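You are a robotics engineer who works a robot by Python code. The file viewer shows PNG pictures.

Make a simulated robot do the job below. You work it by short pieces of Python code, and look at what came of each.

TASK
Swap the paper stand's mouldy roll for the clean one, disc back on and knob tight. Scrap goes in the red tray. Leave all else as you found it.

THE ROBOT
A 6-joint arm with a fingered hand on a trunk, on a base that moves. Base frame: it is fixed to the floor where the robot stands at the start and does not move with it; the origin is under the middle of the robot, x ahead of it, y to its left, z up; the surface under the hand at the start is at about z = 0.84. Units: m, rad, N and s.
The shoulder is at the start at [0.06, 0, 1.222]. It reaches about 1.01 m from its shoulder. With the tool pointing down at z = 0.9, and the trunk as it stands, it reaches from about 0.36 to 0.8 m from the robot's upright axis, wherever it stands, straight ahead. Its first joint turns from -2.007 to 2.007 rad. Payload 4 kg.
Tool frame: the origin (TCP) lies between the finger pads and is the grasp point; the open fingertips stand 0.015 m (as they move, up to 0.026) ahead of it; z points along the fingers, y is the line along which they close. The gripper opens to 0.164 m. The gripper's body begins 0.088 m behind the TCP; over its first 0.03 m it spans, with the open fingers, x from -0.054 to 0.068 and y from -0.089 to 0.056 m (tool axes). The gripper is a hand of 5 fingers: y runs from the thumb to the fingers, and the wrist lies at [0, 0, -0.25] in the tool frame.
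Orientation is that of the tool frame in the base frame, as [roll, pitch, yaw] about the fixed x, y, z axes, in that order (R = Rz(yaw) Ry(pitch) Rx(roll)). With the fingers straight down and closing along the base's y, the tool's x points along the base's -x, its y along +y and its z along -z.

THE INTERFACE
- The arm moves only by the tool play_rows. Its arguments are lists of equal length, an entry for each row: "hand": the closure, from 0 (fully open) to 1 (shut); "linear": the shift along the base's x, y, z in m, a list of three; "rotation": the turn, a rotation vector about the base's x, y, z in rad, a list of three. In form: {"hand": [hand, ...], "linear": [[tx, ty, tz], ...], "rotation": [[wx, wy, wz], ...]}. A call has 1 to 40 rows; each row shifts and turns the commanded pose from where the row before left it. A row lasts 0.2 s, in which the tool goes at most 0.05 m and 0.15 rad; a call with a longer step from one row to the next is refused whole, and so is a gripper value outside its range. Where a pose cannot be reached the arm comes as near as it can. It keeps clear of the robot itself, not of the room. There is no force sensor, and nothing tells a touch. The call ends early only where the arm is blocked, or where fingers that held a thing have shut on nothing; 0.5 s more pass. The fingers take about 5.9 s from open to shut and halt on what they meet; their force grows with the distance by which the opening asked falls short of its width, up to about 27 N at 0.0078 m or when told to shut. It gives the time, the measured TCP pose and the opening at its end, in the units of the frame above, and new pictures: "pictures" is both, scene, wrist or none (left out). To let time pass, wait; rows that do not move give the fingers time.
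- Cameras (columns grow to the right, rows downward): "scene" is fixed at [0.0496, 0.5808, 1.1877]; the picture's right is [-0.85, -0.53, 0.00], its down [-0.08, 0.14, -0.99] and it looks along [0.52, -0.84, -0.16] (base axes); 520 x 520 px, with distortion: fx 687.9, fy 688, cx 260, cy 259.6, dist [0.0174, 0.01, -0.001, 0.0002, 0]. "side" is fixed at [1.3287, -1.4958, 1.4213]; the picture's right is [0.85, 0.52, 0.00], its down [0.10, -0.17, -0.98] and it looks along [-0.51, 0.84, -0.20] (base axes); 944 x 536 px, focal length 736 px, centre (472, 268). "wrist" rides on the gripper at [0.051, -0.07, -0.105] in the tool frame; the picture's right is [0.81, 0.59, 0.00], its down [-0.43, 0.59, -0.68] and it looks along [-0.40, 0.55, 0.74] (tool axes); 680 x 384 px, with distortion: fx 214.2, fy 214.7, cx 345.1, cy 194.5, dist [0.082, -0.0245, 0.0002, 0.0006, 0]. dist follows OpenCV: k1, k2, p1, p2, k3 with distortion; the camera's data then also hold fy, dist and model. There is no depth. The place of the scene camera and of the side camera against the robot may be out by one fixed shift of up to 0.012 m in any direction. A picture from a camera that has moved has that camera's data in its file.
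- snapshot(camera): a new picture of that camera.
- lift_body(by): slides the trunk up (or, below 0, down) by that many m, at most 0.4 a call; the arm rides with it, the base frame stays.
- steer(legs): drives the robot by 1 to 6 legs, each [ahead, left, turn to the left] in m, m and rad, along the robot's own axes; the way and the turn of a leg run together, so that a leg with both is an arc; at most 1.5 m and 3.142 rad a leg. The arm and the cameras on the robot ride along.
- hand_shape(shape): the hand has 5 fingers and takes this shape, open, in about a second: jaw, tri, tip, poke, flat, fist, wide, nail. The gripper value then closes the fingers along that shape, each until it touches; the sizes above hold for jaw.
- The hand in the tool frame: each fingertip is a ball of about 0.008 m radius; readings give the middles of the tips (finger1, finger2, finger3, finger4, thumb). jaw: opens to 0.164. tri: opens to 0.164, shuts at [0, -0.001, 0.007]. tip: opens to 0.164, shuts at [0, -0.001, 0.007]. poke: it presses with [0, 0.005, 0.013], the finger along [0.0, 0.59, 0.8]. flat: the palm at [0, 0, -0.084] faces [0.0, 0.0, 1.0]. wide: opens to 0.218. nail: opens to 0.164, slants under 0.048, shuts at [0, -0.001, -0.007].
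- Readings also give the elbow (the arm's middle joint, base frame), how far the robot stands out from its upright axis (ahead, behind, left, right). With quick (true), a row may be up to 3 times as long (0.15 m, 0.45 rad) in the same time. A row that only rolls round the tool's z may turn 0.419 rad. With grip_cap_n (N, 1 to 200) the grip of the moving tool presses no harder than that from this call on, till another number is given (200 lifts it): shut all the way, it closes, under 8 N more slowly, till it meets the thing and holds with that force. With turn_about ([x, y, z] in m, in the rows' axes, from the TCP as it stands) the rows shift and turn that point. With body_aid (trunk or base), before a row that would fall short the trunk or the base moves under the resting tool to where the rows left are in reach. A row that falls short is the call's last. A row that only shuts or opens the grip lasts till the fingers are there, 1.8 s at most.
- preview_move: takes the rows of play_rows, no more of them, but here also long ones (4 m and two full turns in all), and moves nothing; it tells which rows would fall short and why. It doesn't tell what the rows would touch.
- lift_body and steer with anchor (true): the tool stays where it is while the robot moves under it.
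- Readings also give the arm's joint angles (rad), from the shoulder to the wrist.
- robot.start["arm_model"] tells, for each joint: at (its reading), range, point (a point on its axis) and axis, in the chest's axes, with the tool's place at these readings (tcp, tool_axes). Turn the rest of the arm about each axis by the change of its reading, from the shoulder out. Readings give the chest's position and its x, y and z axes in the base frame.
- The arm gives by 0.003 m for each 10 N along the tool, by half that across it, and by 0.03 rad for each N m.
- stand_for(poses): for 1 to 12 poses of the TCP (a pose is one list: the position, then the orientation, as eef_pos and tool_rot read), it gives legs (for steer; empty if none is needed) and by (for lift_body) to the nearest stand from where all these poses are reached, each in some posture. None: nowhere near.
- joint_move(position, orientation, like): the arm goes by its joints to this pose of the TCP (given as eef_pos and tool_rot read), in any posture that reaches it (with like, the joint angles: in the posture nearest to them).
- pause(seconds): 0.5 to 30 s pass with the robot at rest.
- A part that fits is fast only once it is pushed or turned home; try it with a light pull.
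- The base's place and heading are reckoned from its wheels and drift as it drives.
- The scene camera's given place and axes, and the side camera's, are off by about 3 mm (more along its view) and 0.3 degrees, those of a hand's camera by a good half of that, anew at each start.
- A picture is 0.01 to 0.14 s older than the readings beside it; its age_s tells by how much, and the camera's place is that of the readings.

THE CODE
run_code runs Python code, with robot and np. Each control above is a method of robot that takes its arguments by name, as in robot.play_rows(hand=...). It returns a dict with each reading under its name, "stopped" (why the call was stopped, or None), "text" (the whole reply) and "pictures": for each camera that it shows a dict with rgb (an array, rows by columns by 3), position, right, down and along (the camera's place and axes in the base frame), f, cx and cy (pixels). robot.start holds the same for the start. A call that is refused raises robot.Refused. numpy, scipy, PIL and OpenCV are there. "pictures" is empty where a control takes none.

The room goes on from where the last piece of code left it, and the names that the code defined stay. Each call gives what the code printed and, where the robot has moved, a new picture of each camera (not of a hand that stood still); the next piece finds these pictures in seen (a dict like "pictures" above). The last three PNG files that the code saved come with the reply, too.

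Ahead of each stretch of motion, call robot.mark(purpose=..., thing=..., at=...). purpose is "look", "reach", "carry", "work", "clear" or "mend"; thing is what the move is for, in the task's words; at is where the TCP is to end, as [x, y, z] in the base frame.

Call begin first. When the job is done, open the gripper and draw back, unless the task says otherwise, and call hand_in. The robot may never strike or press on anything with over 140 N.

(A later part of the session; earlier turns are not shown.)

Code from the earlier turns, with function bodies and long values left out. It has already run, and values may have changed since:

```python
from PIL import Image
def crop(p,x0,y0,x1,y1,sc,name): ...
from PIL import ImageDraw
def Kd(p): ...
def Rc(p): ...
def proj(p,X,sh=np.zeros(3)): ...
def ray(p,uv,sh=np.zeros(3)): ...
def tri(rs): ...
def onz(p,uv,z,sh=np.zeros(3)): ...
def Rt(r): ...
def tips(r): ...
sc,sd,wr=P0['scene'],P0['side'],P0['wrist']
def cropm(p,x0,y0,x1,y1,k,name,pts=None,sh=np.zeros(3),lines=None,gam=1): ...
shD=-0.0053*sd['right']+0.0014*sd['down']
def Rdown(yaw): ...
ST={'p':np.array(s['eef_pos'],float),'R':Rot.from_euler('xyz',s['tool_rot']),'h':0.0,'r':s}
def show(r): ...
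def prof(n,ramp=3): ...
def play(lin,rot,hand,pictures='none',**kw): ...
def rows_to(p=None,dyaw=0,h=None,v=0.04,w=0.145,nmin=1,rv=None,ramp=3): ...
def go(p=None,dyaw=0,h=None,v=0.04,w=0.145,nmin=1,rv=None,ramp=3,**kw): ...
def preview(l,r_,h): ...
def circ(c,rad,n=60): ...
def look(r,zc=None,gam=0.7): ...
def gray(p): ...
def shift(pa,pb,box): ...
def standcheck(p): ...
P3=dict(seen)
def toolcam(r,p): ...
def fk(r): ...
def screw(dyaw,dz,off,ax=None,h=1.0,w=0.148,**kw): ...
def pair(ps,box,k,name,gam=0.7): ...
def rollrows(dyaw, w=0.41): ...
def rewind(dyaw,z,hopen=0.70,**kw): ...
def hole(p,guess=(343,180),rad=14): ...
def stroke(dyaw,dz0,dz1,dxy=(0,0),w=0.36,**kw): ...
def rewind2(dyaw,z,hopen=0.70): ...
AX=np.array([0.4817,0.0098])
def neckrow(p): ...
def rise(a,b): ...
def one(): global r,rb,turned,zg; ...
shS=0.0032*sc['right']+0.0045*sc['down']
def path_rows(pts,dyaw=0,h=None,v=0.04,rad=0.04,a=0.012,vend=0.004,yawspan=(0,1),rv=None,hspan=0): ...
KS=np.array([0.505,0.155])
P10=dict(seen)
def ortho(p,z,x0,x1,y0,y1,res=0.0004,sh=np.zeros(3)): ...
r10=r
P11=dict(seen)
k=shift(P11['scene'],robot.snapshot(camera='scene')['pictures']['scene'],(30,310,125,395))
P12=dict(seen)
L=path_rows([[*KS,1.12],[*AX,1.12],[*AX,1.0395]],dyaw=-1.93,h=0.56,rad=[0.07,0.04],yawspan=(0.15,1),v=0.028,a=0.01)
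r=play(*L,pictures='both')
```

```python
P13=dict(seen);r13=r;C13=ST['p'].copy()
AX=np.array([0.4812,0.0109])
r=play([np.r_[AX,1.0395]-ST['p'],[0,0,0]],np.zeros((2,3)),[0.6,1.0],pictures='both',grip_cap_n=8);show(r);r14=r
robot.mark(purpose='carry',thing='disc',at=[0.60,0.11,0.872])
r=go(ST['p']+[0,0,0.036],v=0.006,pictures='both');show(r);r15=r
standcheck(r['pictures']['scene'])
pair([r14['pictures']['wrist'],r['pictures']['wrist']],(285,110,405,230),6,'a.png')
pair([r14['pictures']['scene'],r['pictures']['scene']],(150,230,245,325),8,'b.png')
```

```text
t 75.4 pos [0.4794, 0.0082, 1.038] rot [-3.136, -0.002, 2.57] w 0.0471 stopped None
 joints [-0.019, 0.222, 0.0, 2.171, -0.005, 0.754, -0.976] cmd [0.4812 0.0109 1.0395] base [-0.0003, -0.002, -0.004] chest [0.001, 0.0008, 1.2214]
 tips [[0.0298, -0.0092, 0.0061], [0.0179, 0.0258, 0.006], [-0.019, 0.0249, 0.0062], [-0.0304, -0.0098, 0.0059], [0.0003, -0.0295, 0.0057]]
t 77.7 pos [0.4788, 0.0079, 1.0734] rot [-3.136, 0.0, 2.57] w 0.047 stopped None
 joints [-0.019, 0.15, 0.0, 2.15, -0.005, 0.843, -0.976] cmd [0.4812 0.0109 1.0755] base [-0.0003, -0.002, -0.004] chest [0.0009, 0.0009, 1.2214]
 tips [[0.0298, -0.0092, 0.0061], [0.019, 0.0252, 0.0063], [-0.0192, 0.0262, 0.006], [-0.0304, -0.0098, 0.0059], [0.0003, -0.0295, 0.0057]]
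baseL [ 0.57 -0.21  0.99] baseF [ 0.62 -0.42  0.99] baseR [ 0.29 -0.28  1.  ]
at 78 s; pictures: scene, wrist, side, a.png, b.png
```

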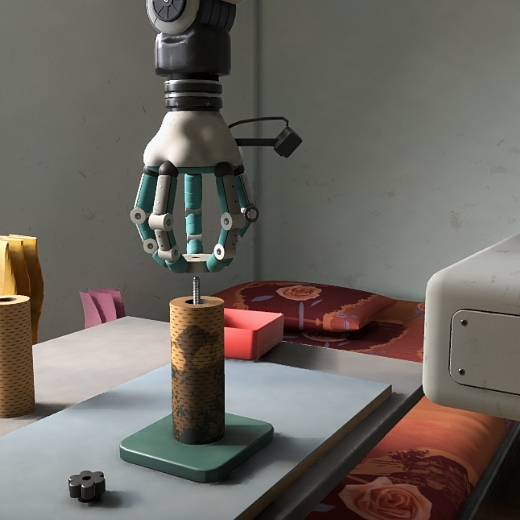

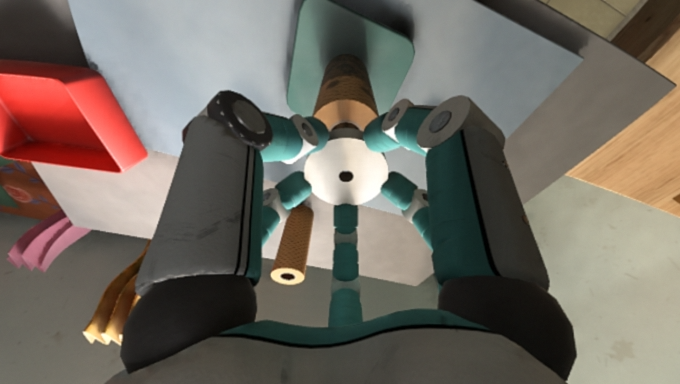

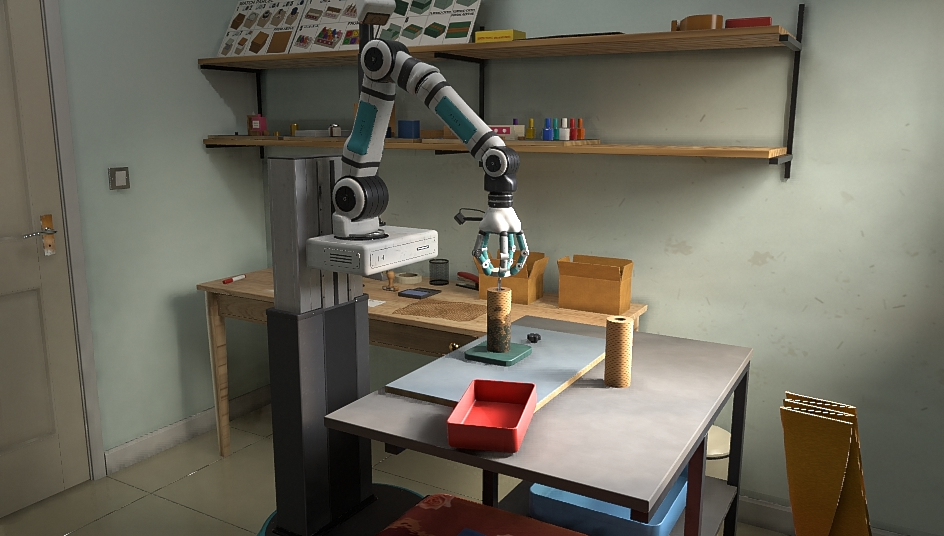

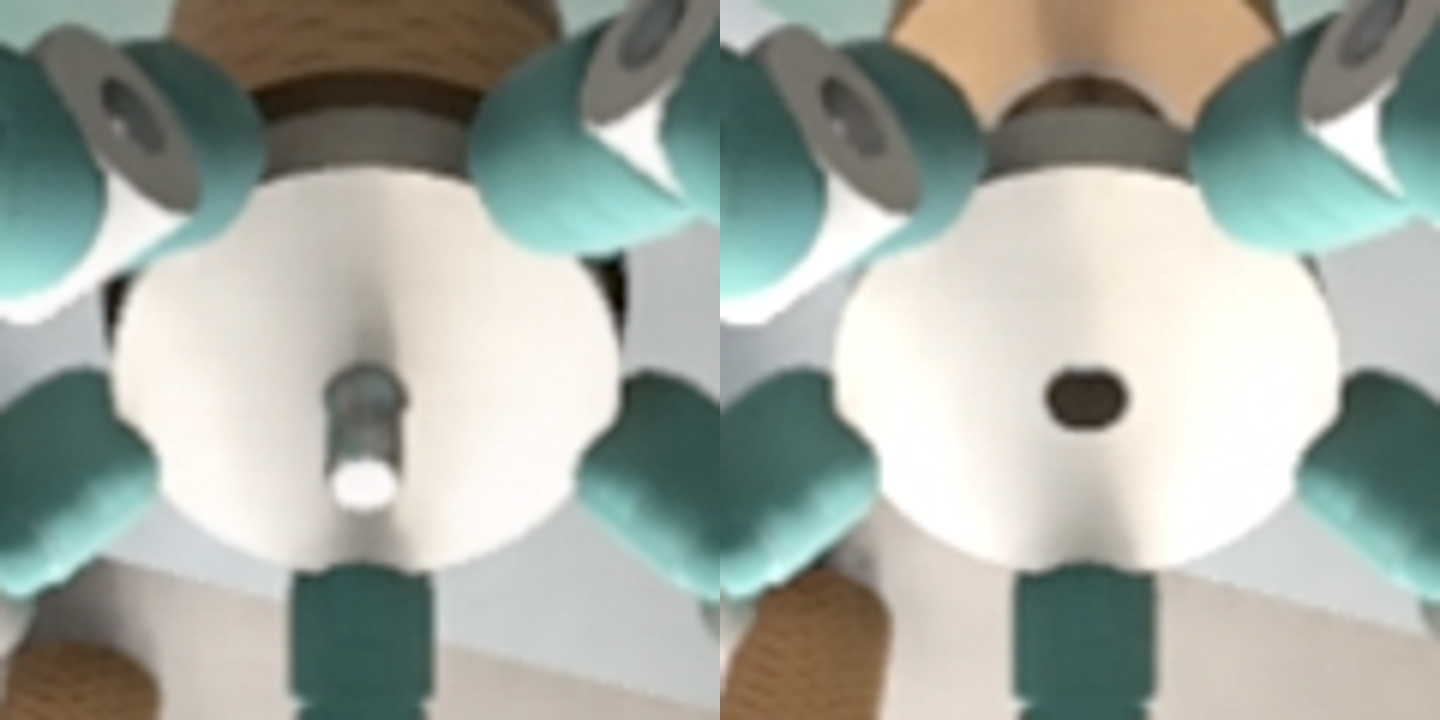

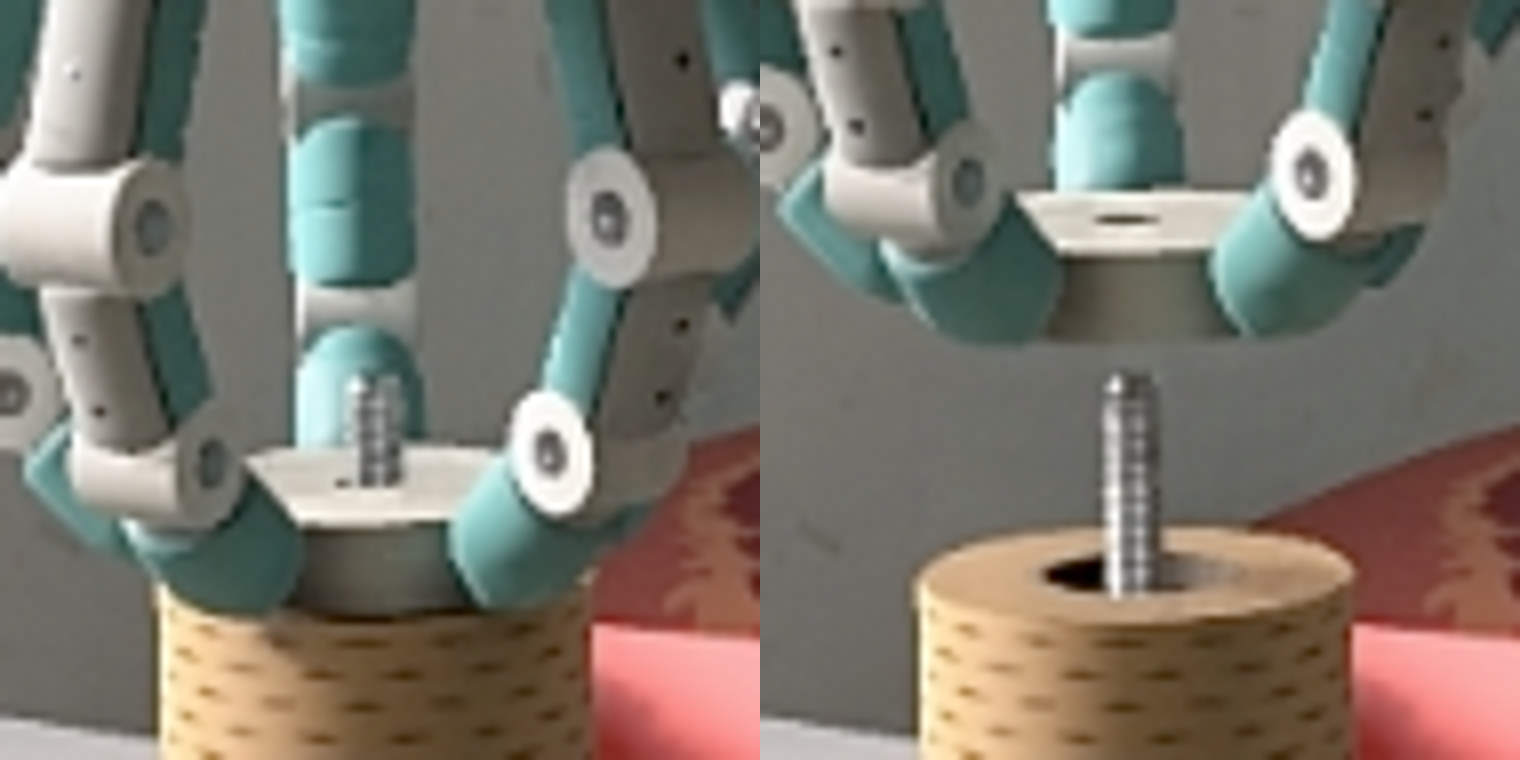

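```python
P15=dict(seen);C15=ST['p'].copy();R15=ST['R']
DS=np.array([0.612,0.125])
robot.mark(purpose='carry',thing='disc',at=[*DS,0.873])
L=path_rows([[*AX,1.10],[*DS,1.10],[*DS,0.882]],rad=[0.02,0.06])
l=np.vstack([L[0],[[0,0,-0.004],[0,0,-0.003],[0,0,-0.001]]]);w_=np.zeros_like(l);h=[1]*len(l)
print(preview(l,w_,h))
r=play(l,w_,h,pictures='both');show(r)
cropm(r['pictures']['wrist'],275,120,415,240,7,'a.png',gam=0.7)
cropm(r['pictures']['scene'],0,400,120,520,8,'b.png',gam=0.7)
```

```text
every row is in reach
fingertips at the last pose, as now bent (base frame): [[0.581, 0.131, 0.867], [0.608, 0.155, 0.867], [0.64, 0.134, 0.867], [0.63, 0.098, 0.867], [0.594, 0.098, 0.867]]
t 81.5 pos [0.6104, 0.1225, 0.8732] rot [-3.136, 0.0, 2.57] w 0.0468 stopped None
 joints [-0.22, 0.848, 0.0, 1.656, -0.005, 0.641, -0.775] cmd [0.612 0.125 0.874] base [-0.0003, -0.002, -0.004] chest [0.0022, 0.0027, 1.2208]
 tips [[0.0298, -0.0092, 0.0061], [0.0184, 0.0266, 0.0062], [-0.0178, 0.0251, 0.006], [-0.0304, -0.0098, 0.0059], [0.0003, -0.0295, 0.0057]]
at 82 s; pictures: scene, wrist, side, a.png, b.png
```

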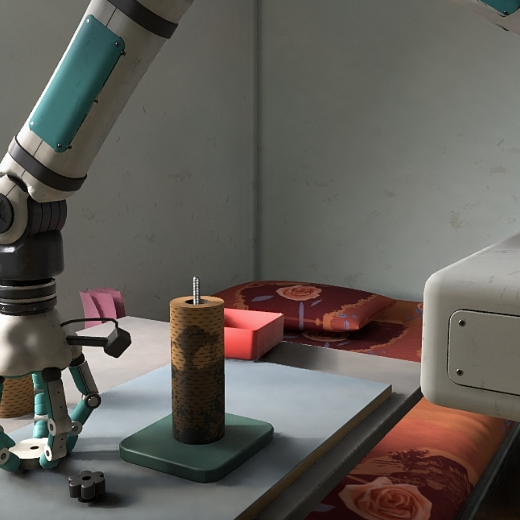

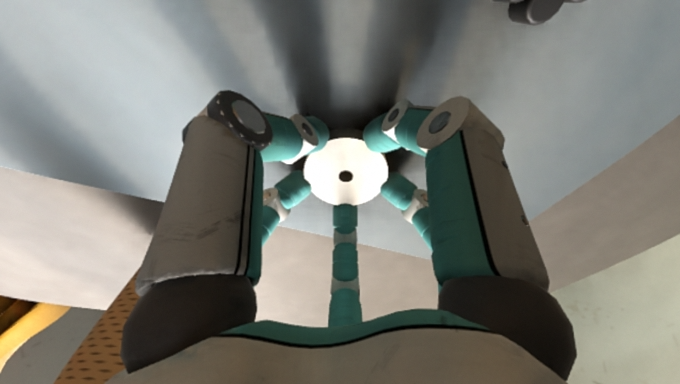

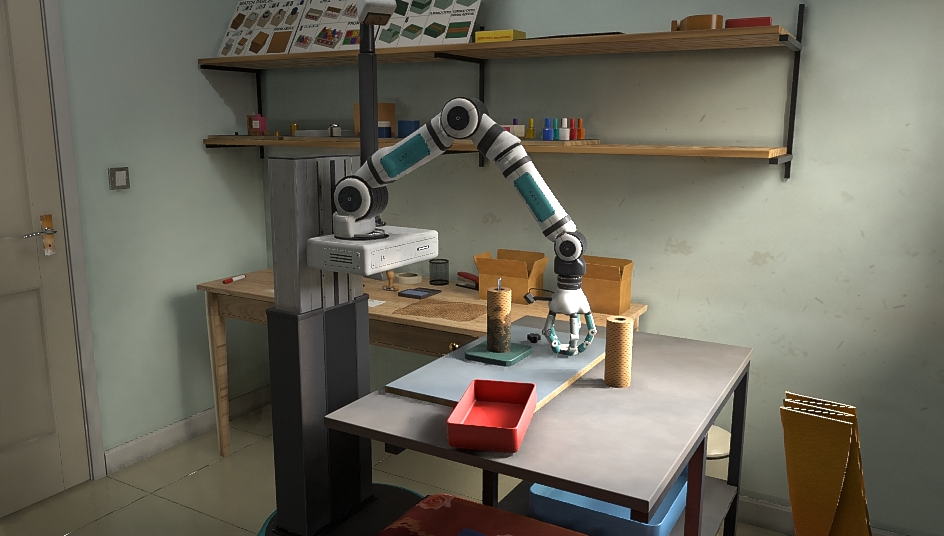

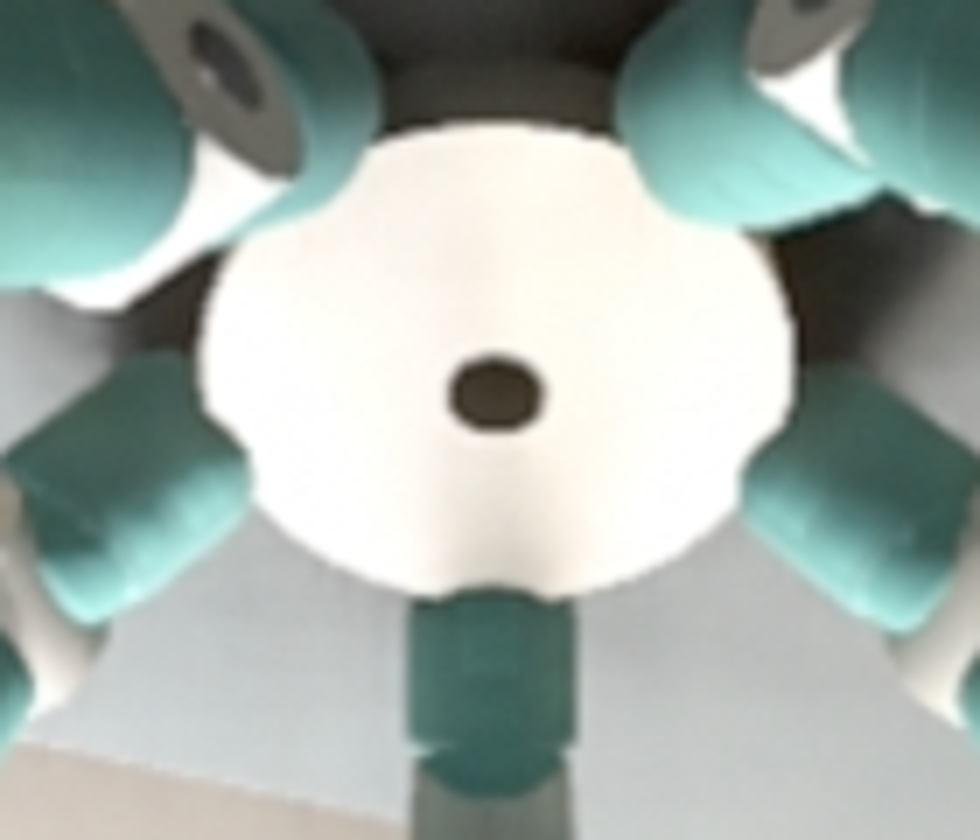

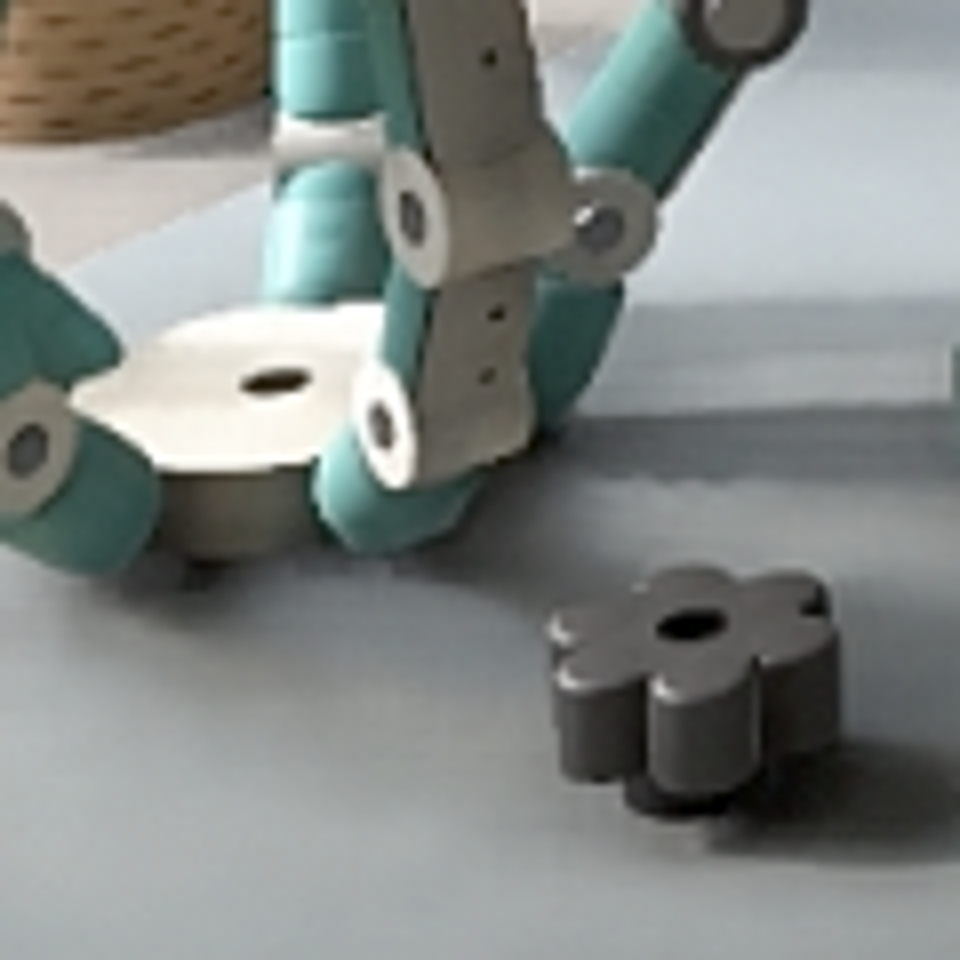

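```python
P16=dict(seen);r16=r;C16=ST['p'].copy()
w13,w15=P13['wrist'],P15['wrist']
print('clean top',tri([ray(wr,(30+490/8,70+513/8)),ray(w13,(284.5,298)),ray(w15,(288,276.5)),ray(P3['wrist'],(668,173))]))
print('clean top',tri([ray(wr,(30+490/8,70+513/8)),ray(w13,(284.5,298)),ray(w15,(288,276.5)),ray(sc,(3.5,299.6),shS)]))
ims=[]
for z in(0.895,0.905):
    ims.append(np.hstack([ortho(p,z,0.42,0.76,-0.58,-0.22,res=0.001,sh=sh) for p,sh in((w15,np.zeros(3)),(P3['wrist'],np.zeros(3)),(sd,shD),(sc,shS))]))
im=Image.fromarray(np.vstack(ims));d=ImageDraw.Draw(im)
for i in range(4):
    for x in(0.5,0.6,0.7): d.line((340*i+(x-0.42)*1000,0,340*i+(x-0.42)*1000,720),fill=(0,255,0))
for j in range(2):
    for y in(-0.3,-0.4,-0.5): d.line((0,360*j+(-0.22-y)*1000,1360,360*j+(-0.22-y)*1000),fill=(0,255,0))
im.save('a.png')
cropm(sd,435,365,550,465,9,'b.png',gam=0.7)
```

```text
clean top (array([0.7771, 0.0156, 0.9937]), [np.float64(0.002019704404180791), np.float64(0.0005931303594386919), np.float64(0.0017548208510184825), np.float64(0.002327535829757895)])
clean top (array([0.7837, 0.0157, 0.9902]), [np.float64(0.0036153974877897624), np.float64(0.0017007159560997948), np.float64(0.0014980520017915046), np.float64(0.0025179238143326755)])
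at 82 s; pictures: a.png, b.png
```

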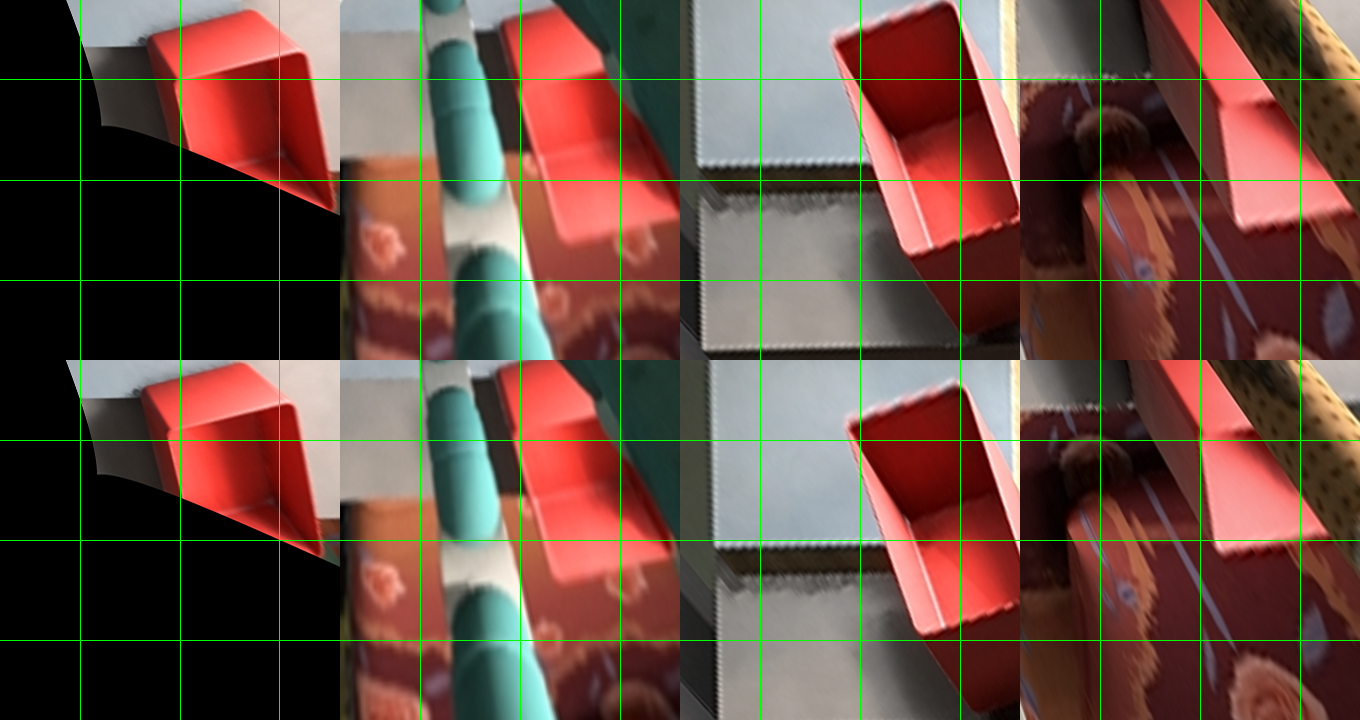

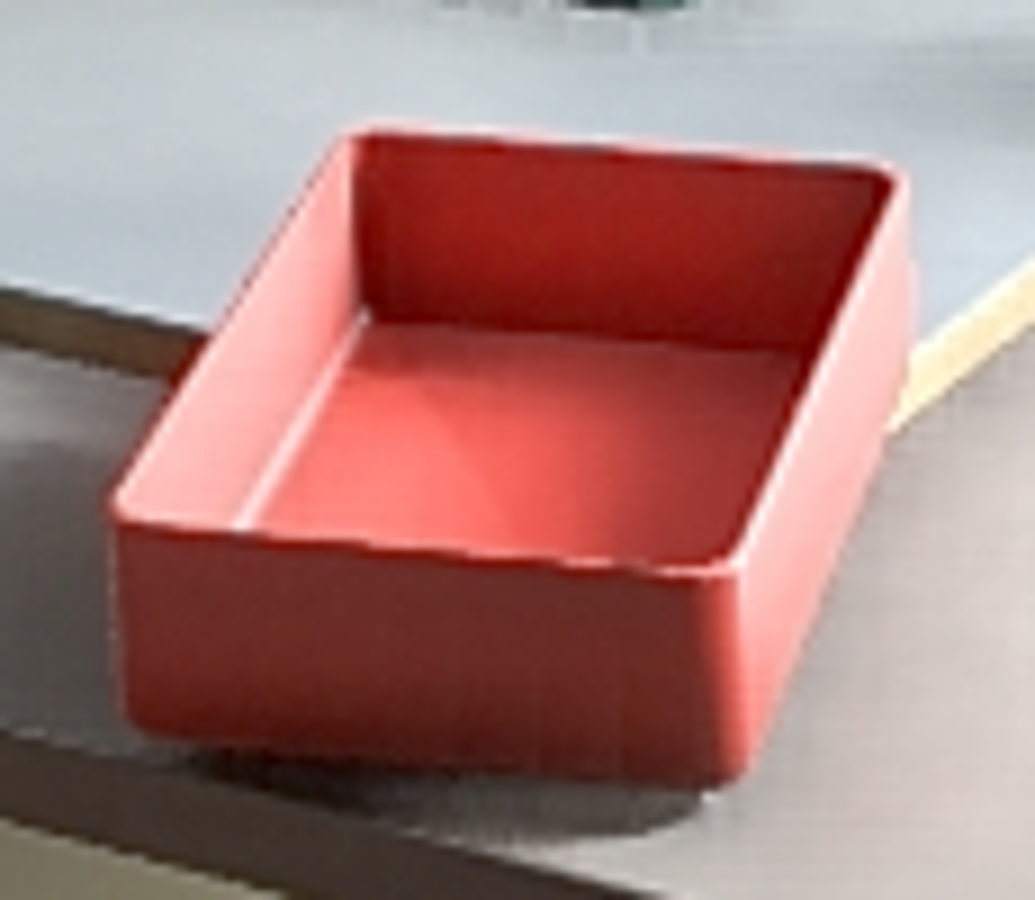

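```python
robot.mark(purpose='clear',thing='disc',at=[*DS,0.895])
r=play([[0,0,0],[0,0,0.006],[0,0,0.014]],np.zeros((3,3)),[0.58,0.54,0.51],pictures='both');r17=r;C17=ST['p'].copy()
robot.mark(purpose='reach',thing='mouldy roll',at=[0.48,0.008,1.0])
L=path_rows([[*DS,1.115],[*AX,1.115],[*AX,1.002]],h=0.51,rad=[0.07,0.04])
r=play(*L,pictures='both');show(r);r18=r
if not r['stopped']:
    r=play([[0,0,0]],[[0,0,0]],[1.0],pictures='both',grip_cap_n=12);show(r)
pair([r17['pictures']['wrist'],r18['pictures']['wrist'],r['pictures']['wrist']],(275,105,415,285),3.6,'a.png')
pair([r18['pictures']['scene'],r['pictures']['scene']],(120,230,275,365),5,'b.png')
```

```text
t 87.1 pos [0.4795, 0.0092, 1.001] rot [-3.136, -0.002, 2.57] w 0.0789 stopped None
 joints [-0.021, 0.298, 0.0, 2.185, -0.005, 0.66, -0.972] cmd [0.4812 0.0109 1.002 ] base [-0.0003, -0.002, -0.004] chest [0.0008, 0.0006, 1.2215]
 tips [[0.0449, -0.0144, 0.0063], [0.0277, 0.0385, 0.0073], [-0.0289, 0.0388, 0.0063], [-0.0443, -0.0153, 0.0073], [0.0003, -0.0482, 0.0067]]
t 88.9 pos [0.4797, 0.0091, 1.0009] rot [-3.136, 0.0, 2.57] w 0.0524 stopped None
 joints [-0.023, 0.298, 0.0, 2.185, -0.007, 0.66, -0.972] cmd [0.4812 0.0109 1.002 ] base [-0.0003, -0.002, -0.004] chest [0.0009, 0.0005, 1.2215]
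 tips [[0.0325, -0.0094, 0.0064], [0.0203, 0.026, 0.0071], [-0.0198, 0.0268, 0.0059], [-0.0319, -0.0098, 0.0064], [0.0005, -0.0341, 0.0061]]
at 89 s; pictures: scene, wrist, side, a.png, b.png
```

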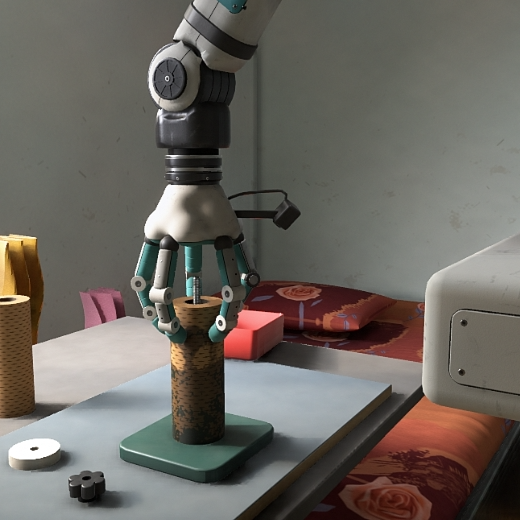

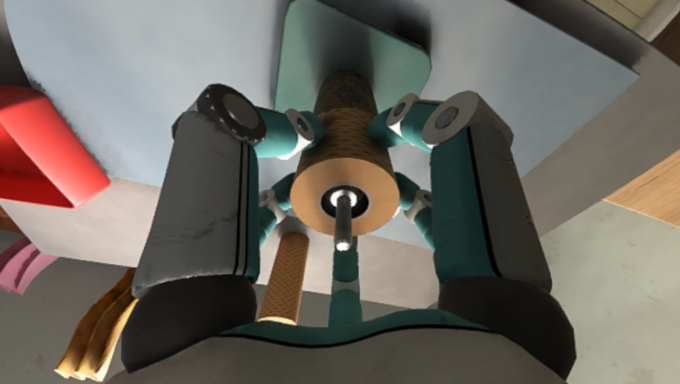

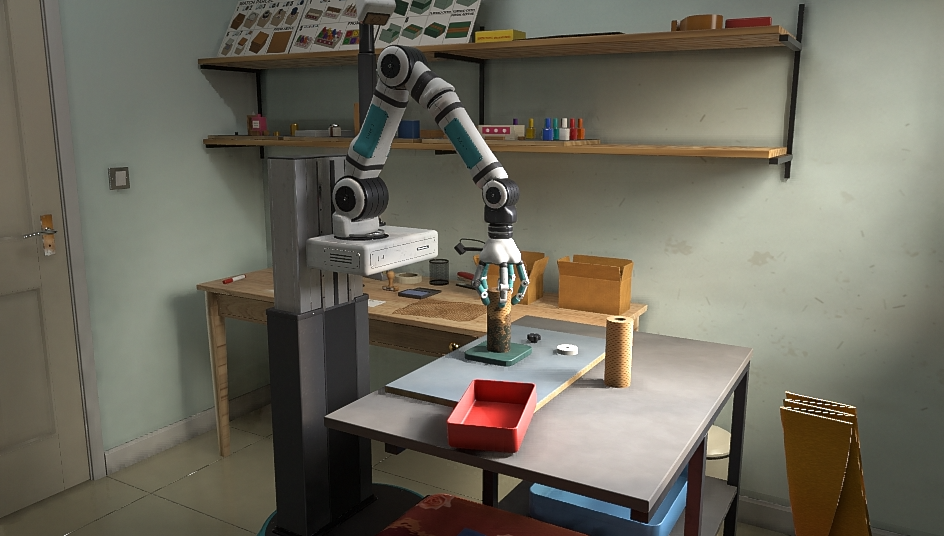

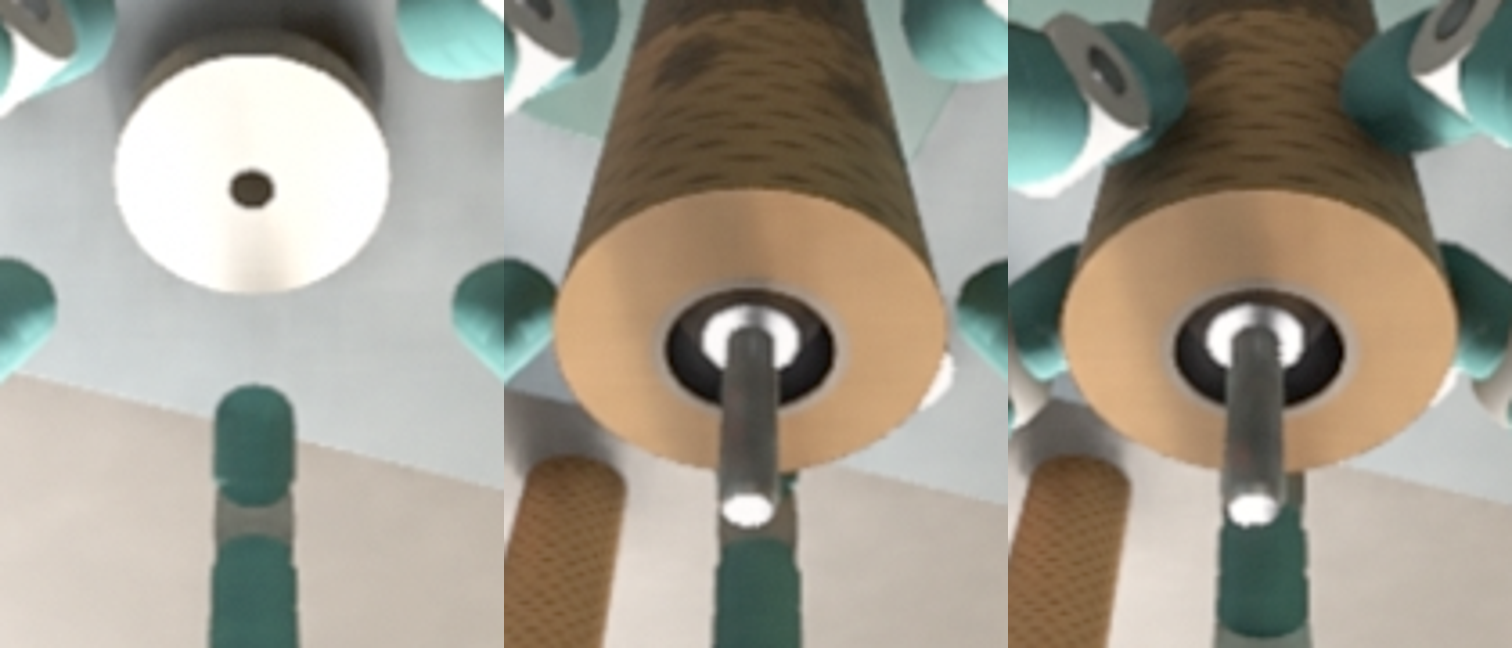

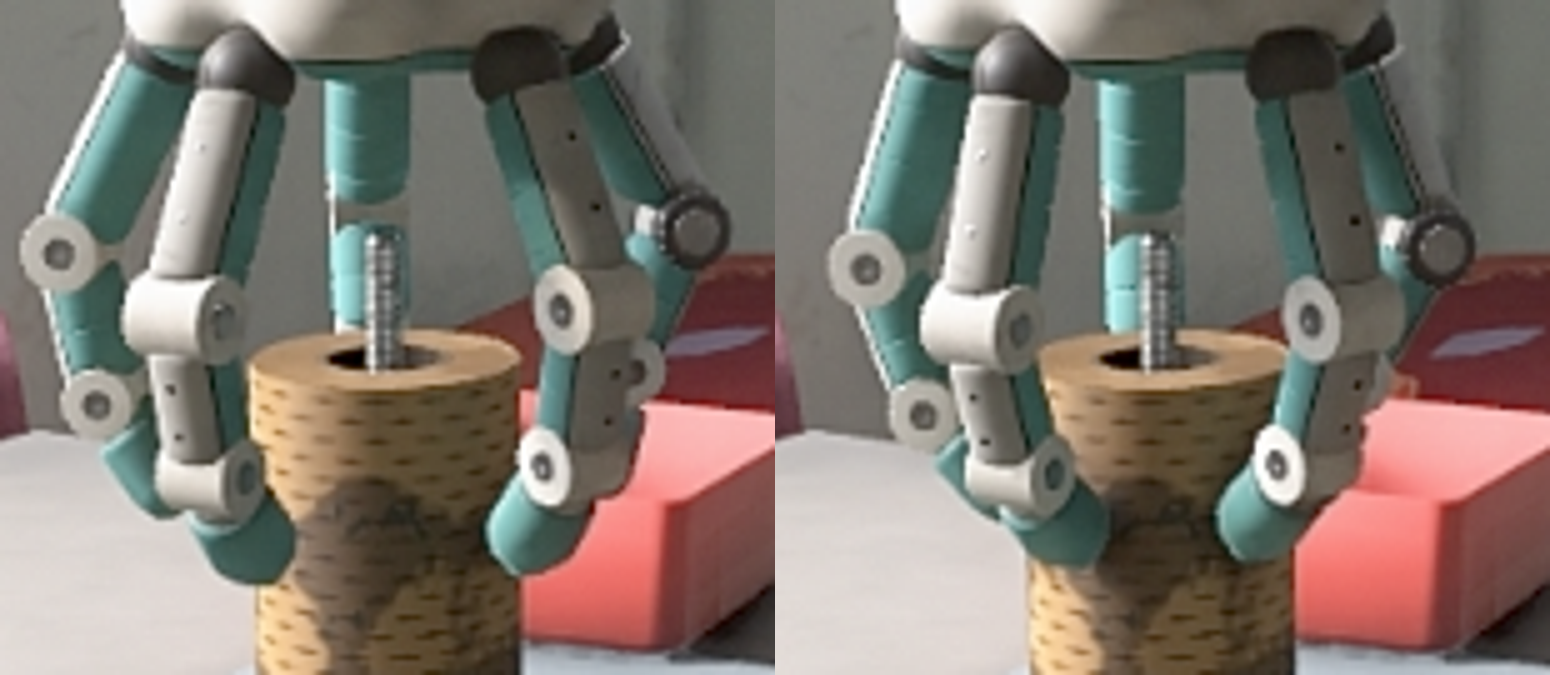

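```python
P19=dict(seen);r19=r
robot.mark(purpose='carry',thing='mouldy roll',at=[0.675,-0.37,0.98])
L=path_rows([[*AX,1.197]],v=0.025,a=0.007)
print(preview(*L))
r=play(*L,pictures='both');show(r);standcheck(r['pictures']['scene'])
cropm(r['pictures']['scene'],130,80,270,470,2.6,'a.png',gam=0.7)
cropm(r['pictures']['wrist'],0,20,220,200,5,'b.png',gam=0.7)
cropm(r['pictures']['scene'],160,290,300,380,8,'c.png')
```

```text
every row is in reach
fingertips at the last pose, as now bent (base frame): [[0.447, 0.018, 1.19], [0.477, 0.042, 1.189], [0.511, 0.021, 1.19], [0.501, -0.017, 1.19], [0.461, -0.02, 1.19]]
t 91.6 pos [0.4794, 0.0088, 1.1947] rot [-3.136, 0.0, 2.57] w 0.0518 stopped None
 joints [-0.021, -0.012, 0.0, 2.004, -0.003, 1.152, -0.976] cmd [0.4812 0.0109 1.197 ] base [-0.0003, -0.002, -0.004] chest [0.0005, 0.0006, 1.2215]
 tips [[0.0316, -0.0114, 0.0057], [0.0203, 0.026, 0.0071], [-0.0198, 0.0268, 0.0059], [-0.0319, -0.0098, 0.0064], [0.0, -0.0345, 0.0071]]
baseL [ 0.56 -0.19  0.99] baseF [ 0.64 -0.39  0.99] baseR [ 0.61 -0.14  0.97]
at 92 s; pictures: scene, wrist, side, a.png, b.png, c.png
```

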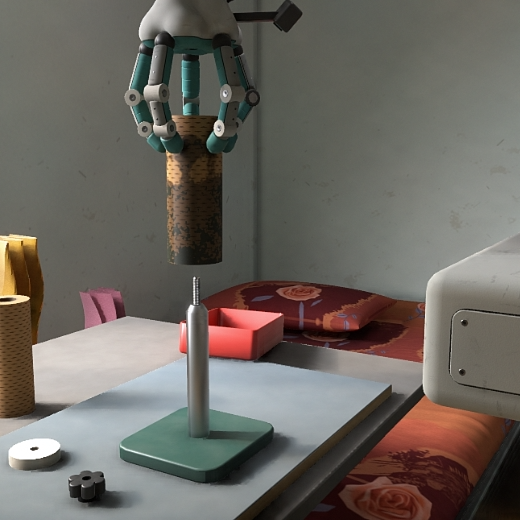

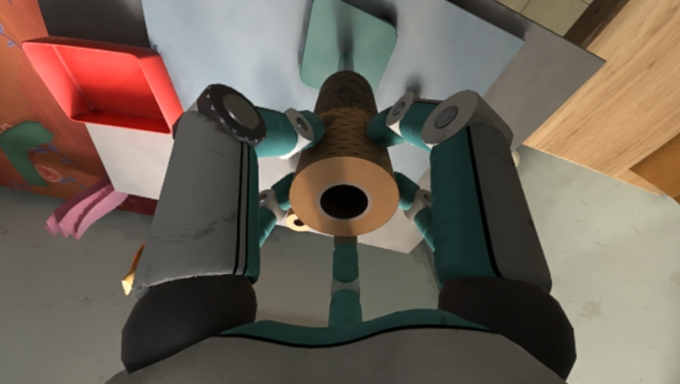

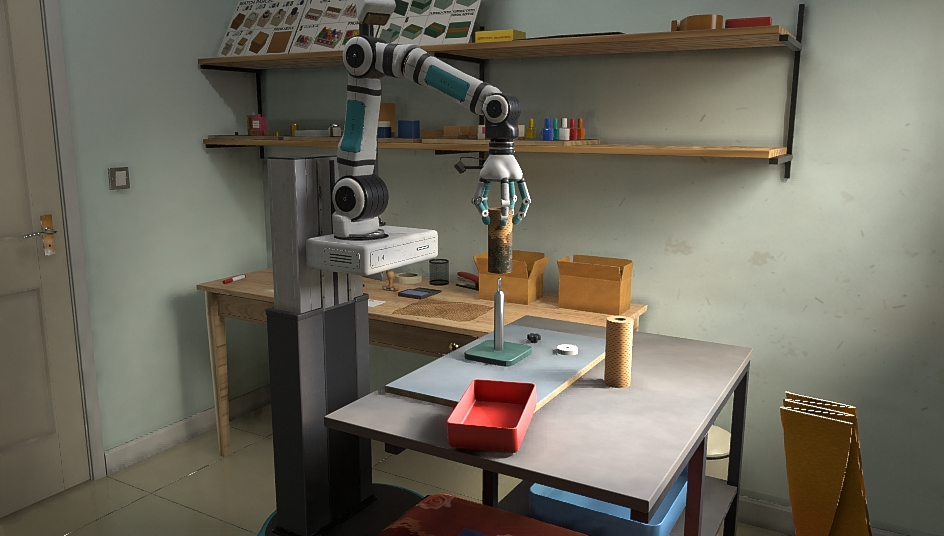

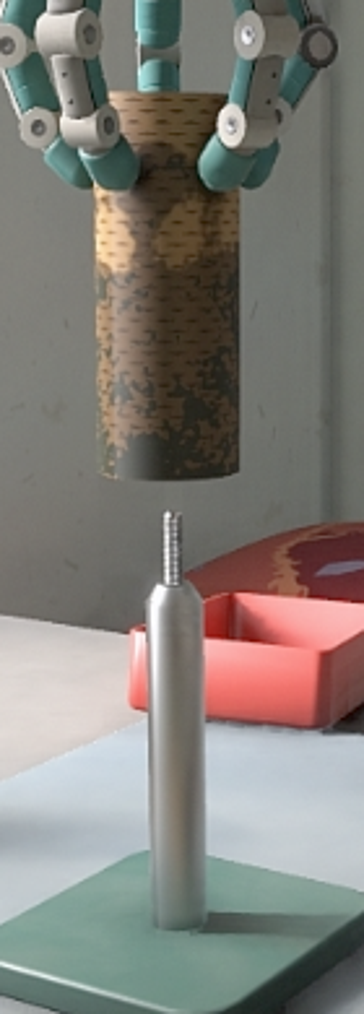

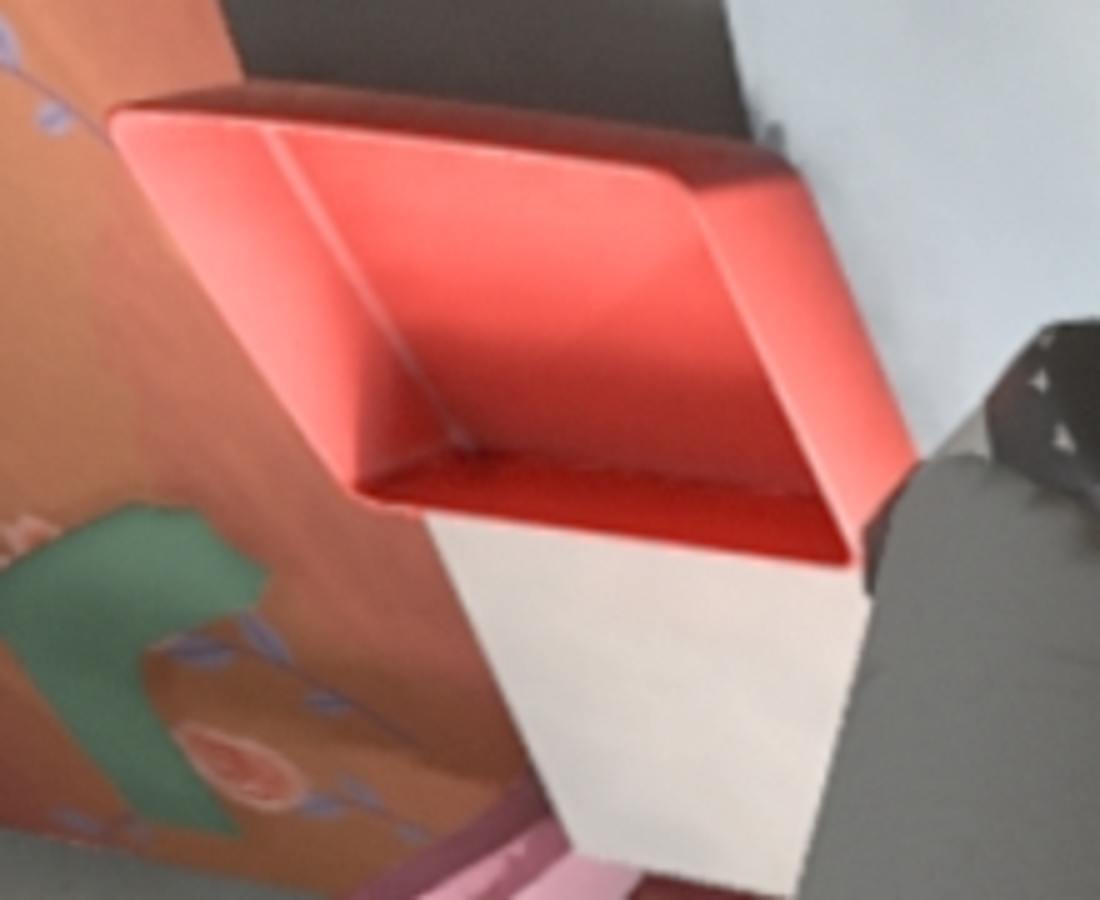

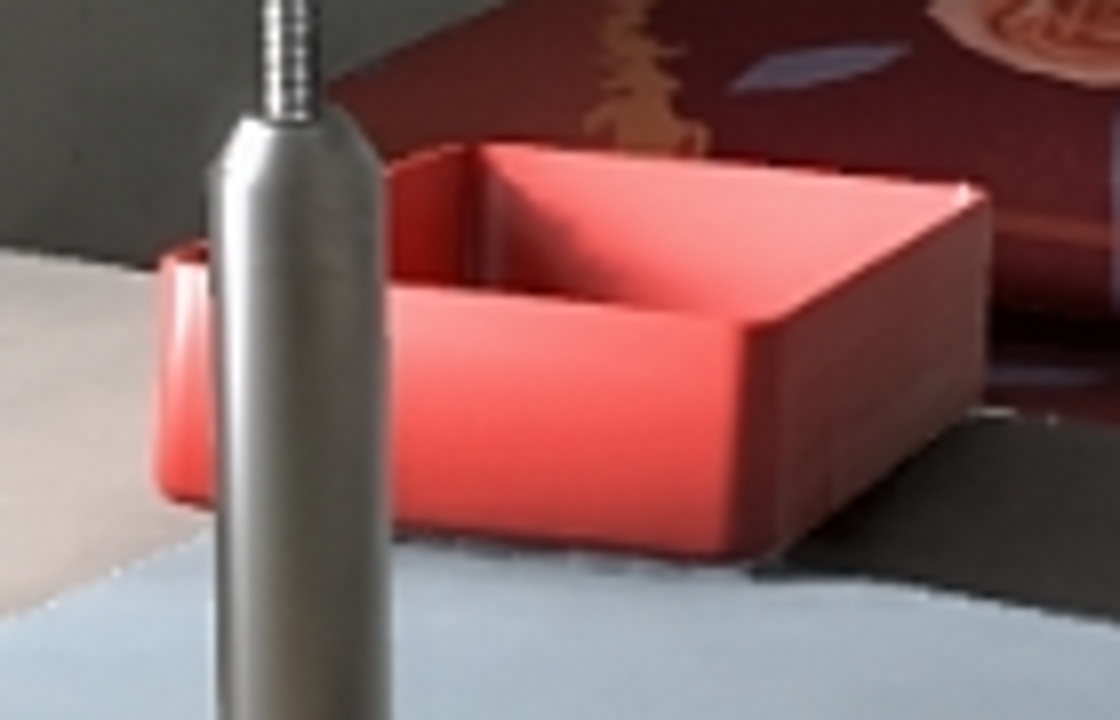

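```python
P20=dict(seen);r20=r;C20=ST['p'].copy();w20=P20['wrist']
S=lambda a,b:(160+a/8,290+b/8);W=lambda a,b:(a/5,20+b/5);D=lambda a,b:(435+a/9,365+b/9)
cor={'nearL':(S(760,328),W(682,178),D(350,130)),'nearR':(S(160,260),W(856,568),D(903,167)),'farR':(S(480,142),W(358,502),D(730,572)),'farL':(S(988,192),W(110,113),D(112,518))}
TC={}
for k,(a,b,c) in cor.items():
    X,e=tri([ray(sc,a,shS),ray(w20,b),ray(sd,c,shD)]);X2,e2=tri([ray(sc,a,shS),ray(w20,b)]);TC[k]=X;print(k,X,np.round(e,4),X2,np.round(e2,4))
Q=np.array(list(TC.values()));c=Q.mean(0);n=np.linalg.svd(Q-c)[2][2];n*=np.sign(n[2]);print(c,n,np.degrees(np.arccos(n[2])),np.linalg.norm(np.diff(np.vstack([Q,Q[:1]]),axis=0),axis=1))
print('floor farR',tri([ray(w20,W(465,445)),(TC['farR']+[-0.003,0.002,0],-n)]))
print('floor nearL',tri([ray(sd,D(365,320),shD),(TC['nearL']+[0.003,-0.002,0],-n)]))
print('bottom nearL',tri([ray(sc,S(745,563),shS),(TC['nearL'],-n)]))
print('bottom farR',tri([ray(sd,D(730,790),shD),(TC['farR'],-n)]))
```

```text
nearL [ 0.5888 -0.287   0.9066] [0.0053 0.0032 0.0022] [ 0.5891 -0.2855  0.9075] [0.0043 0.0043]
nearR [ 0.7101 -0.2554  0.9106] [0.0047 0.004  0.0008] [ 0.7117 -0.2565  0.9096] [0.0043 0.0043]
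farR [ 0.7603 -0.4315  0.8933] [0.0021 0.0023 0.0003] [ 0.7596 -0.4307  0.8938] [0.0022 0.0022]
farL [ 0.6399 -0.4631  0.8897] [0.0054 0.0038 0.0017] [ 0.6379 -0.4578  0.8927] [0.0044 0.0044]
[ 0.6748 -0.3593  0.9001] [-0.0056 -0.0985  0.9951] 5.662263337131656 [0.1254 0.1839 0.1245 0.1841]
floor farR (array([ 0.7552, -0.4269,  0.8482]), [np.float64(0.0030305837004549322), np.float64(0.0030305837004548784)])
floor nearL (array([ 0.5909, -0.2853,  0.8609]), [np.float64(0.00140224224312584), np.float64(0.0014022422431258414)])
bottom nearL (array([ 0.5915, -0.2811,  0.8618]), [np.float64(0.0028184576103062217), np.float64(0.002818457610306113)])
bottom farR (array([ 0.7599, -0.4272,  0.846 ]), [np.float64(0.000816775178656633), np.float64(0.0008167751786565383)])
at 92 s; pictures: none, as the robot has not moved
```

```python
nT=n.copy();TP=np.array([0.674,-0.351,0.8545])+nT*0.130
robot.mark(purpose='carry',thing='mouldy roll',at=TP.tolist())
L=path_rows([[0.53,-0.09,1.195],TP+nT*0.13,TP+nT*0.008],rv=[0.10,0,0],rad=[0.05,0.06],v=0.04,a=0.009,yawspan=(0.1,0.8))
print(len(L[0]),preview(*L))
r=play(*L,pictures='both');show(r)
cropm(r['pictures']['scene'],160,200,300,380,5,'c.png')
```

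```text
19 every row is in reach
fingertips at the last pose, as now bent (base frame): [[0.639, -0.357, 0.986], [0.669, -0.332, 0.987], [0.703, -0.354, 0.986], [0.693, -0.391, 0.982], [0.653, -0.394, 0.981]]
t 96.6 pos [0.6722, -0.3658, 0.9922] rot [3.06, -0.051, 2.57] w 0.0518 stopped None
 joints [0.567, 1.087, 0.0, 0.852, 0.086, 1.251, -1.593] cmd [ 0.6732 -0.3646  0.9918] base [-0.0003, -0.002, -0.004] chest [0.0028, -0.0001, 1.2219]
 tips [[0.0316, -0.0114, 0.0057], [0.0191, 0.0264, 0.0077], [-0.0198, 0.0268, 0.0059], [-0.0326, -0.0105, 0.0071], [0.0, -0.0345, 0.0071]]
at 97 s; pictures: scene, wrist, side, c.png
```

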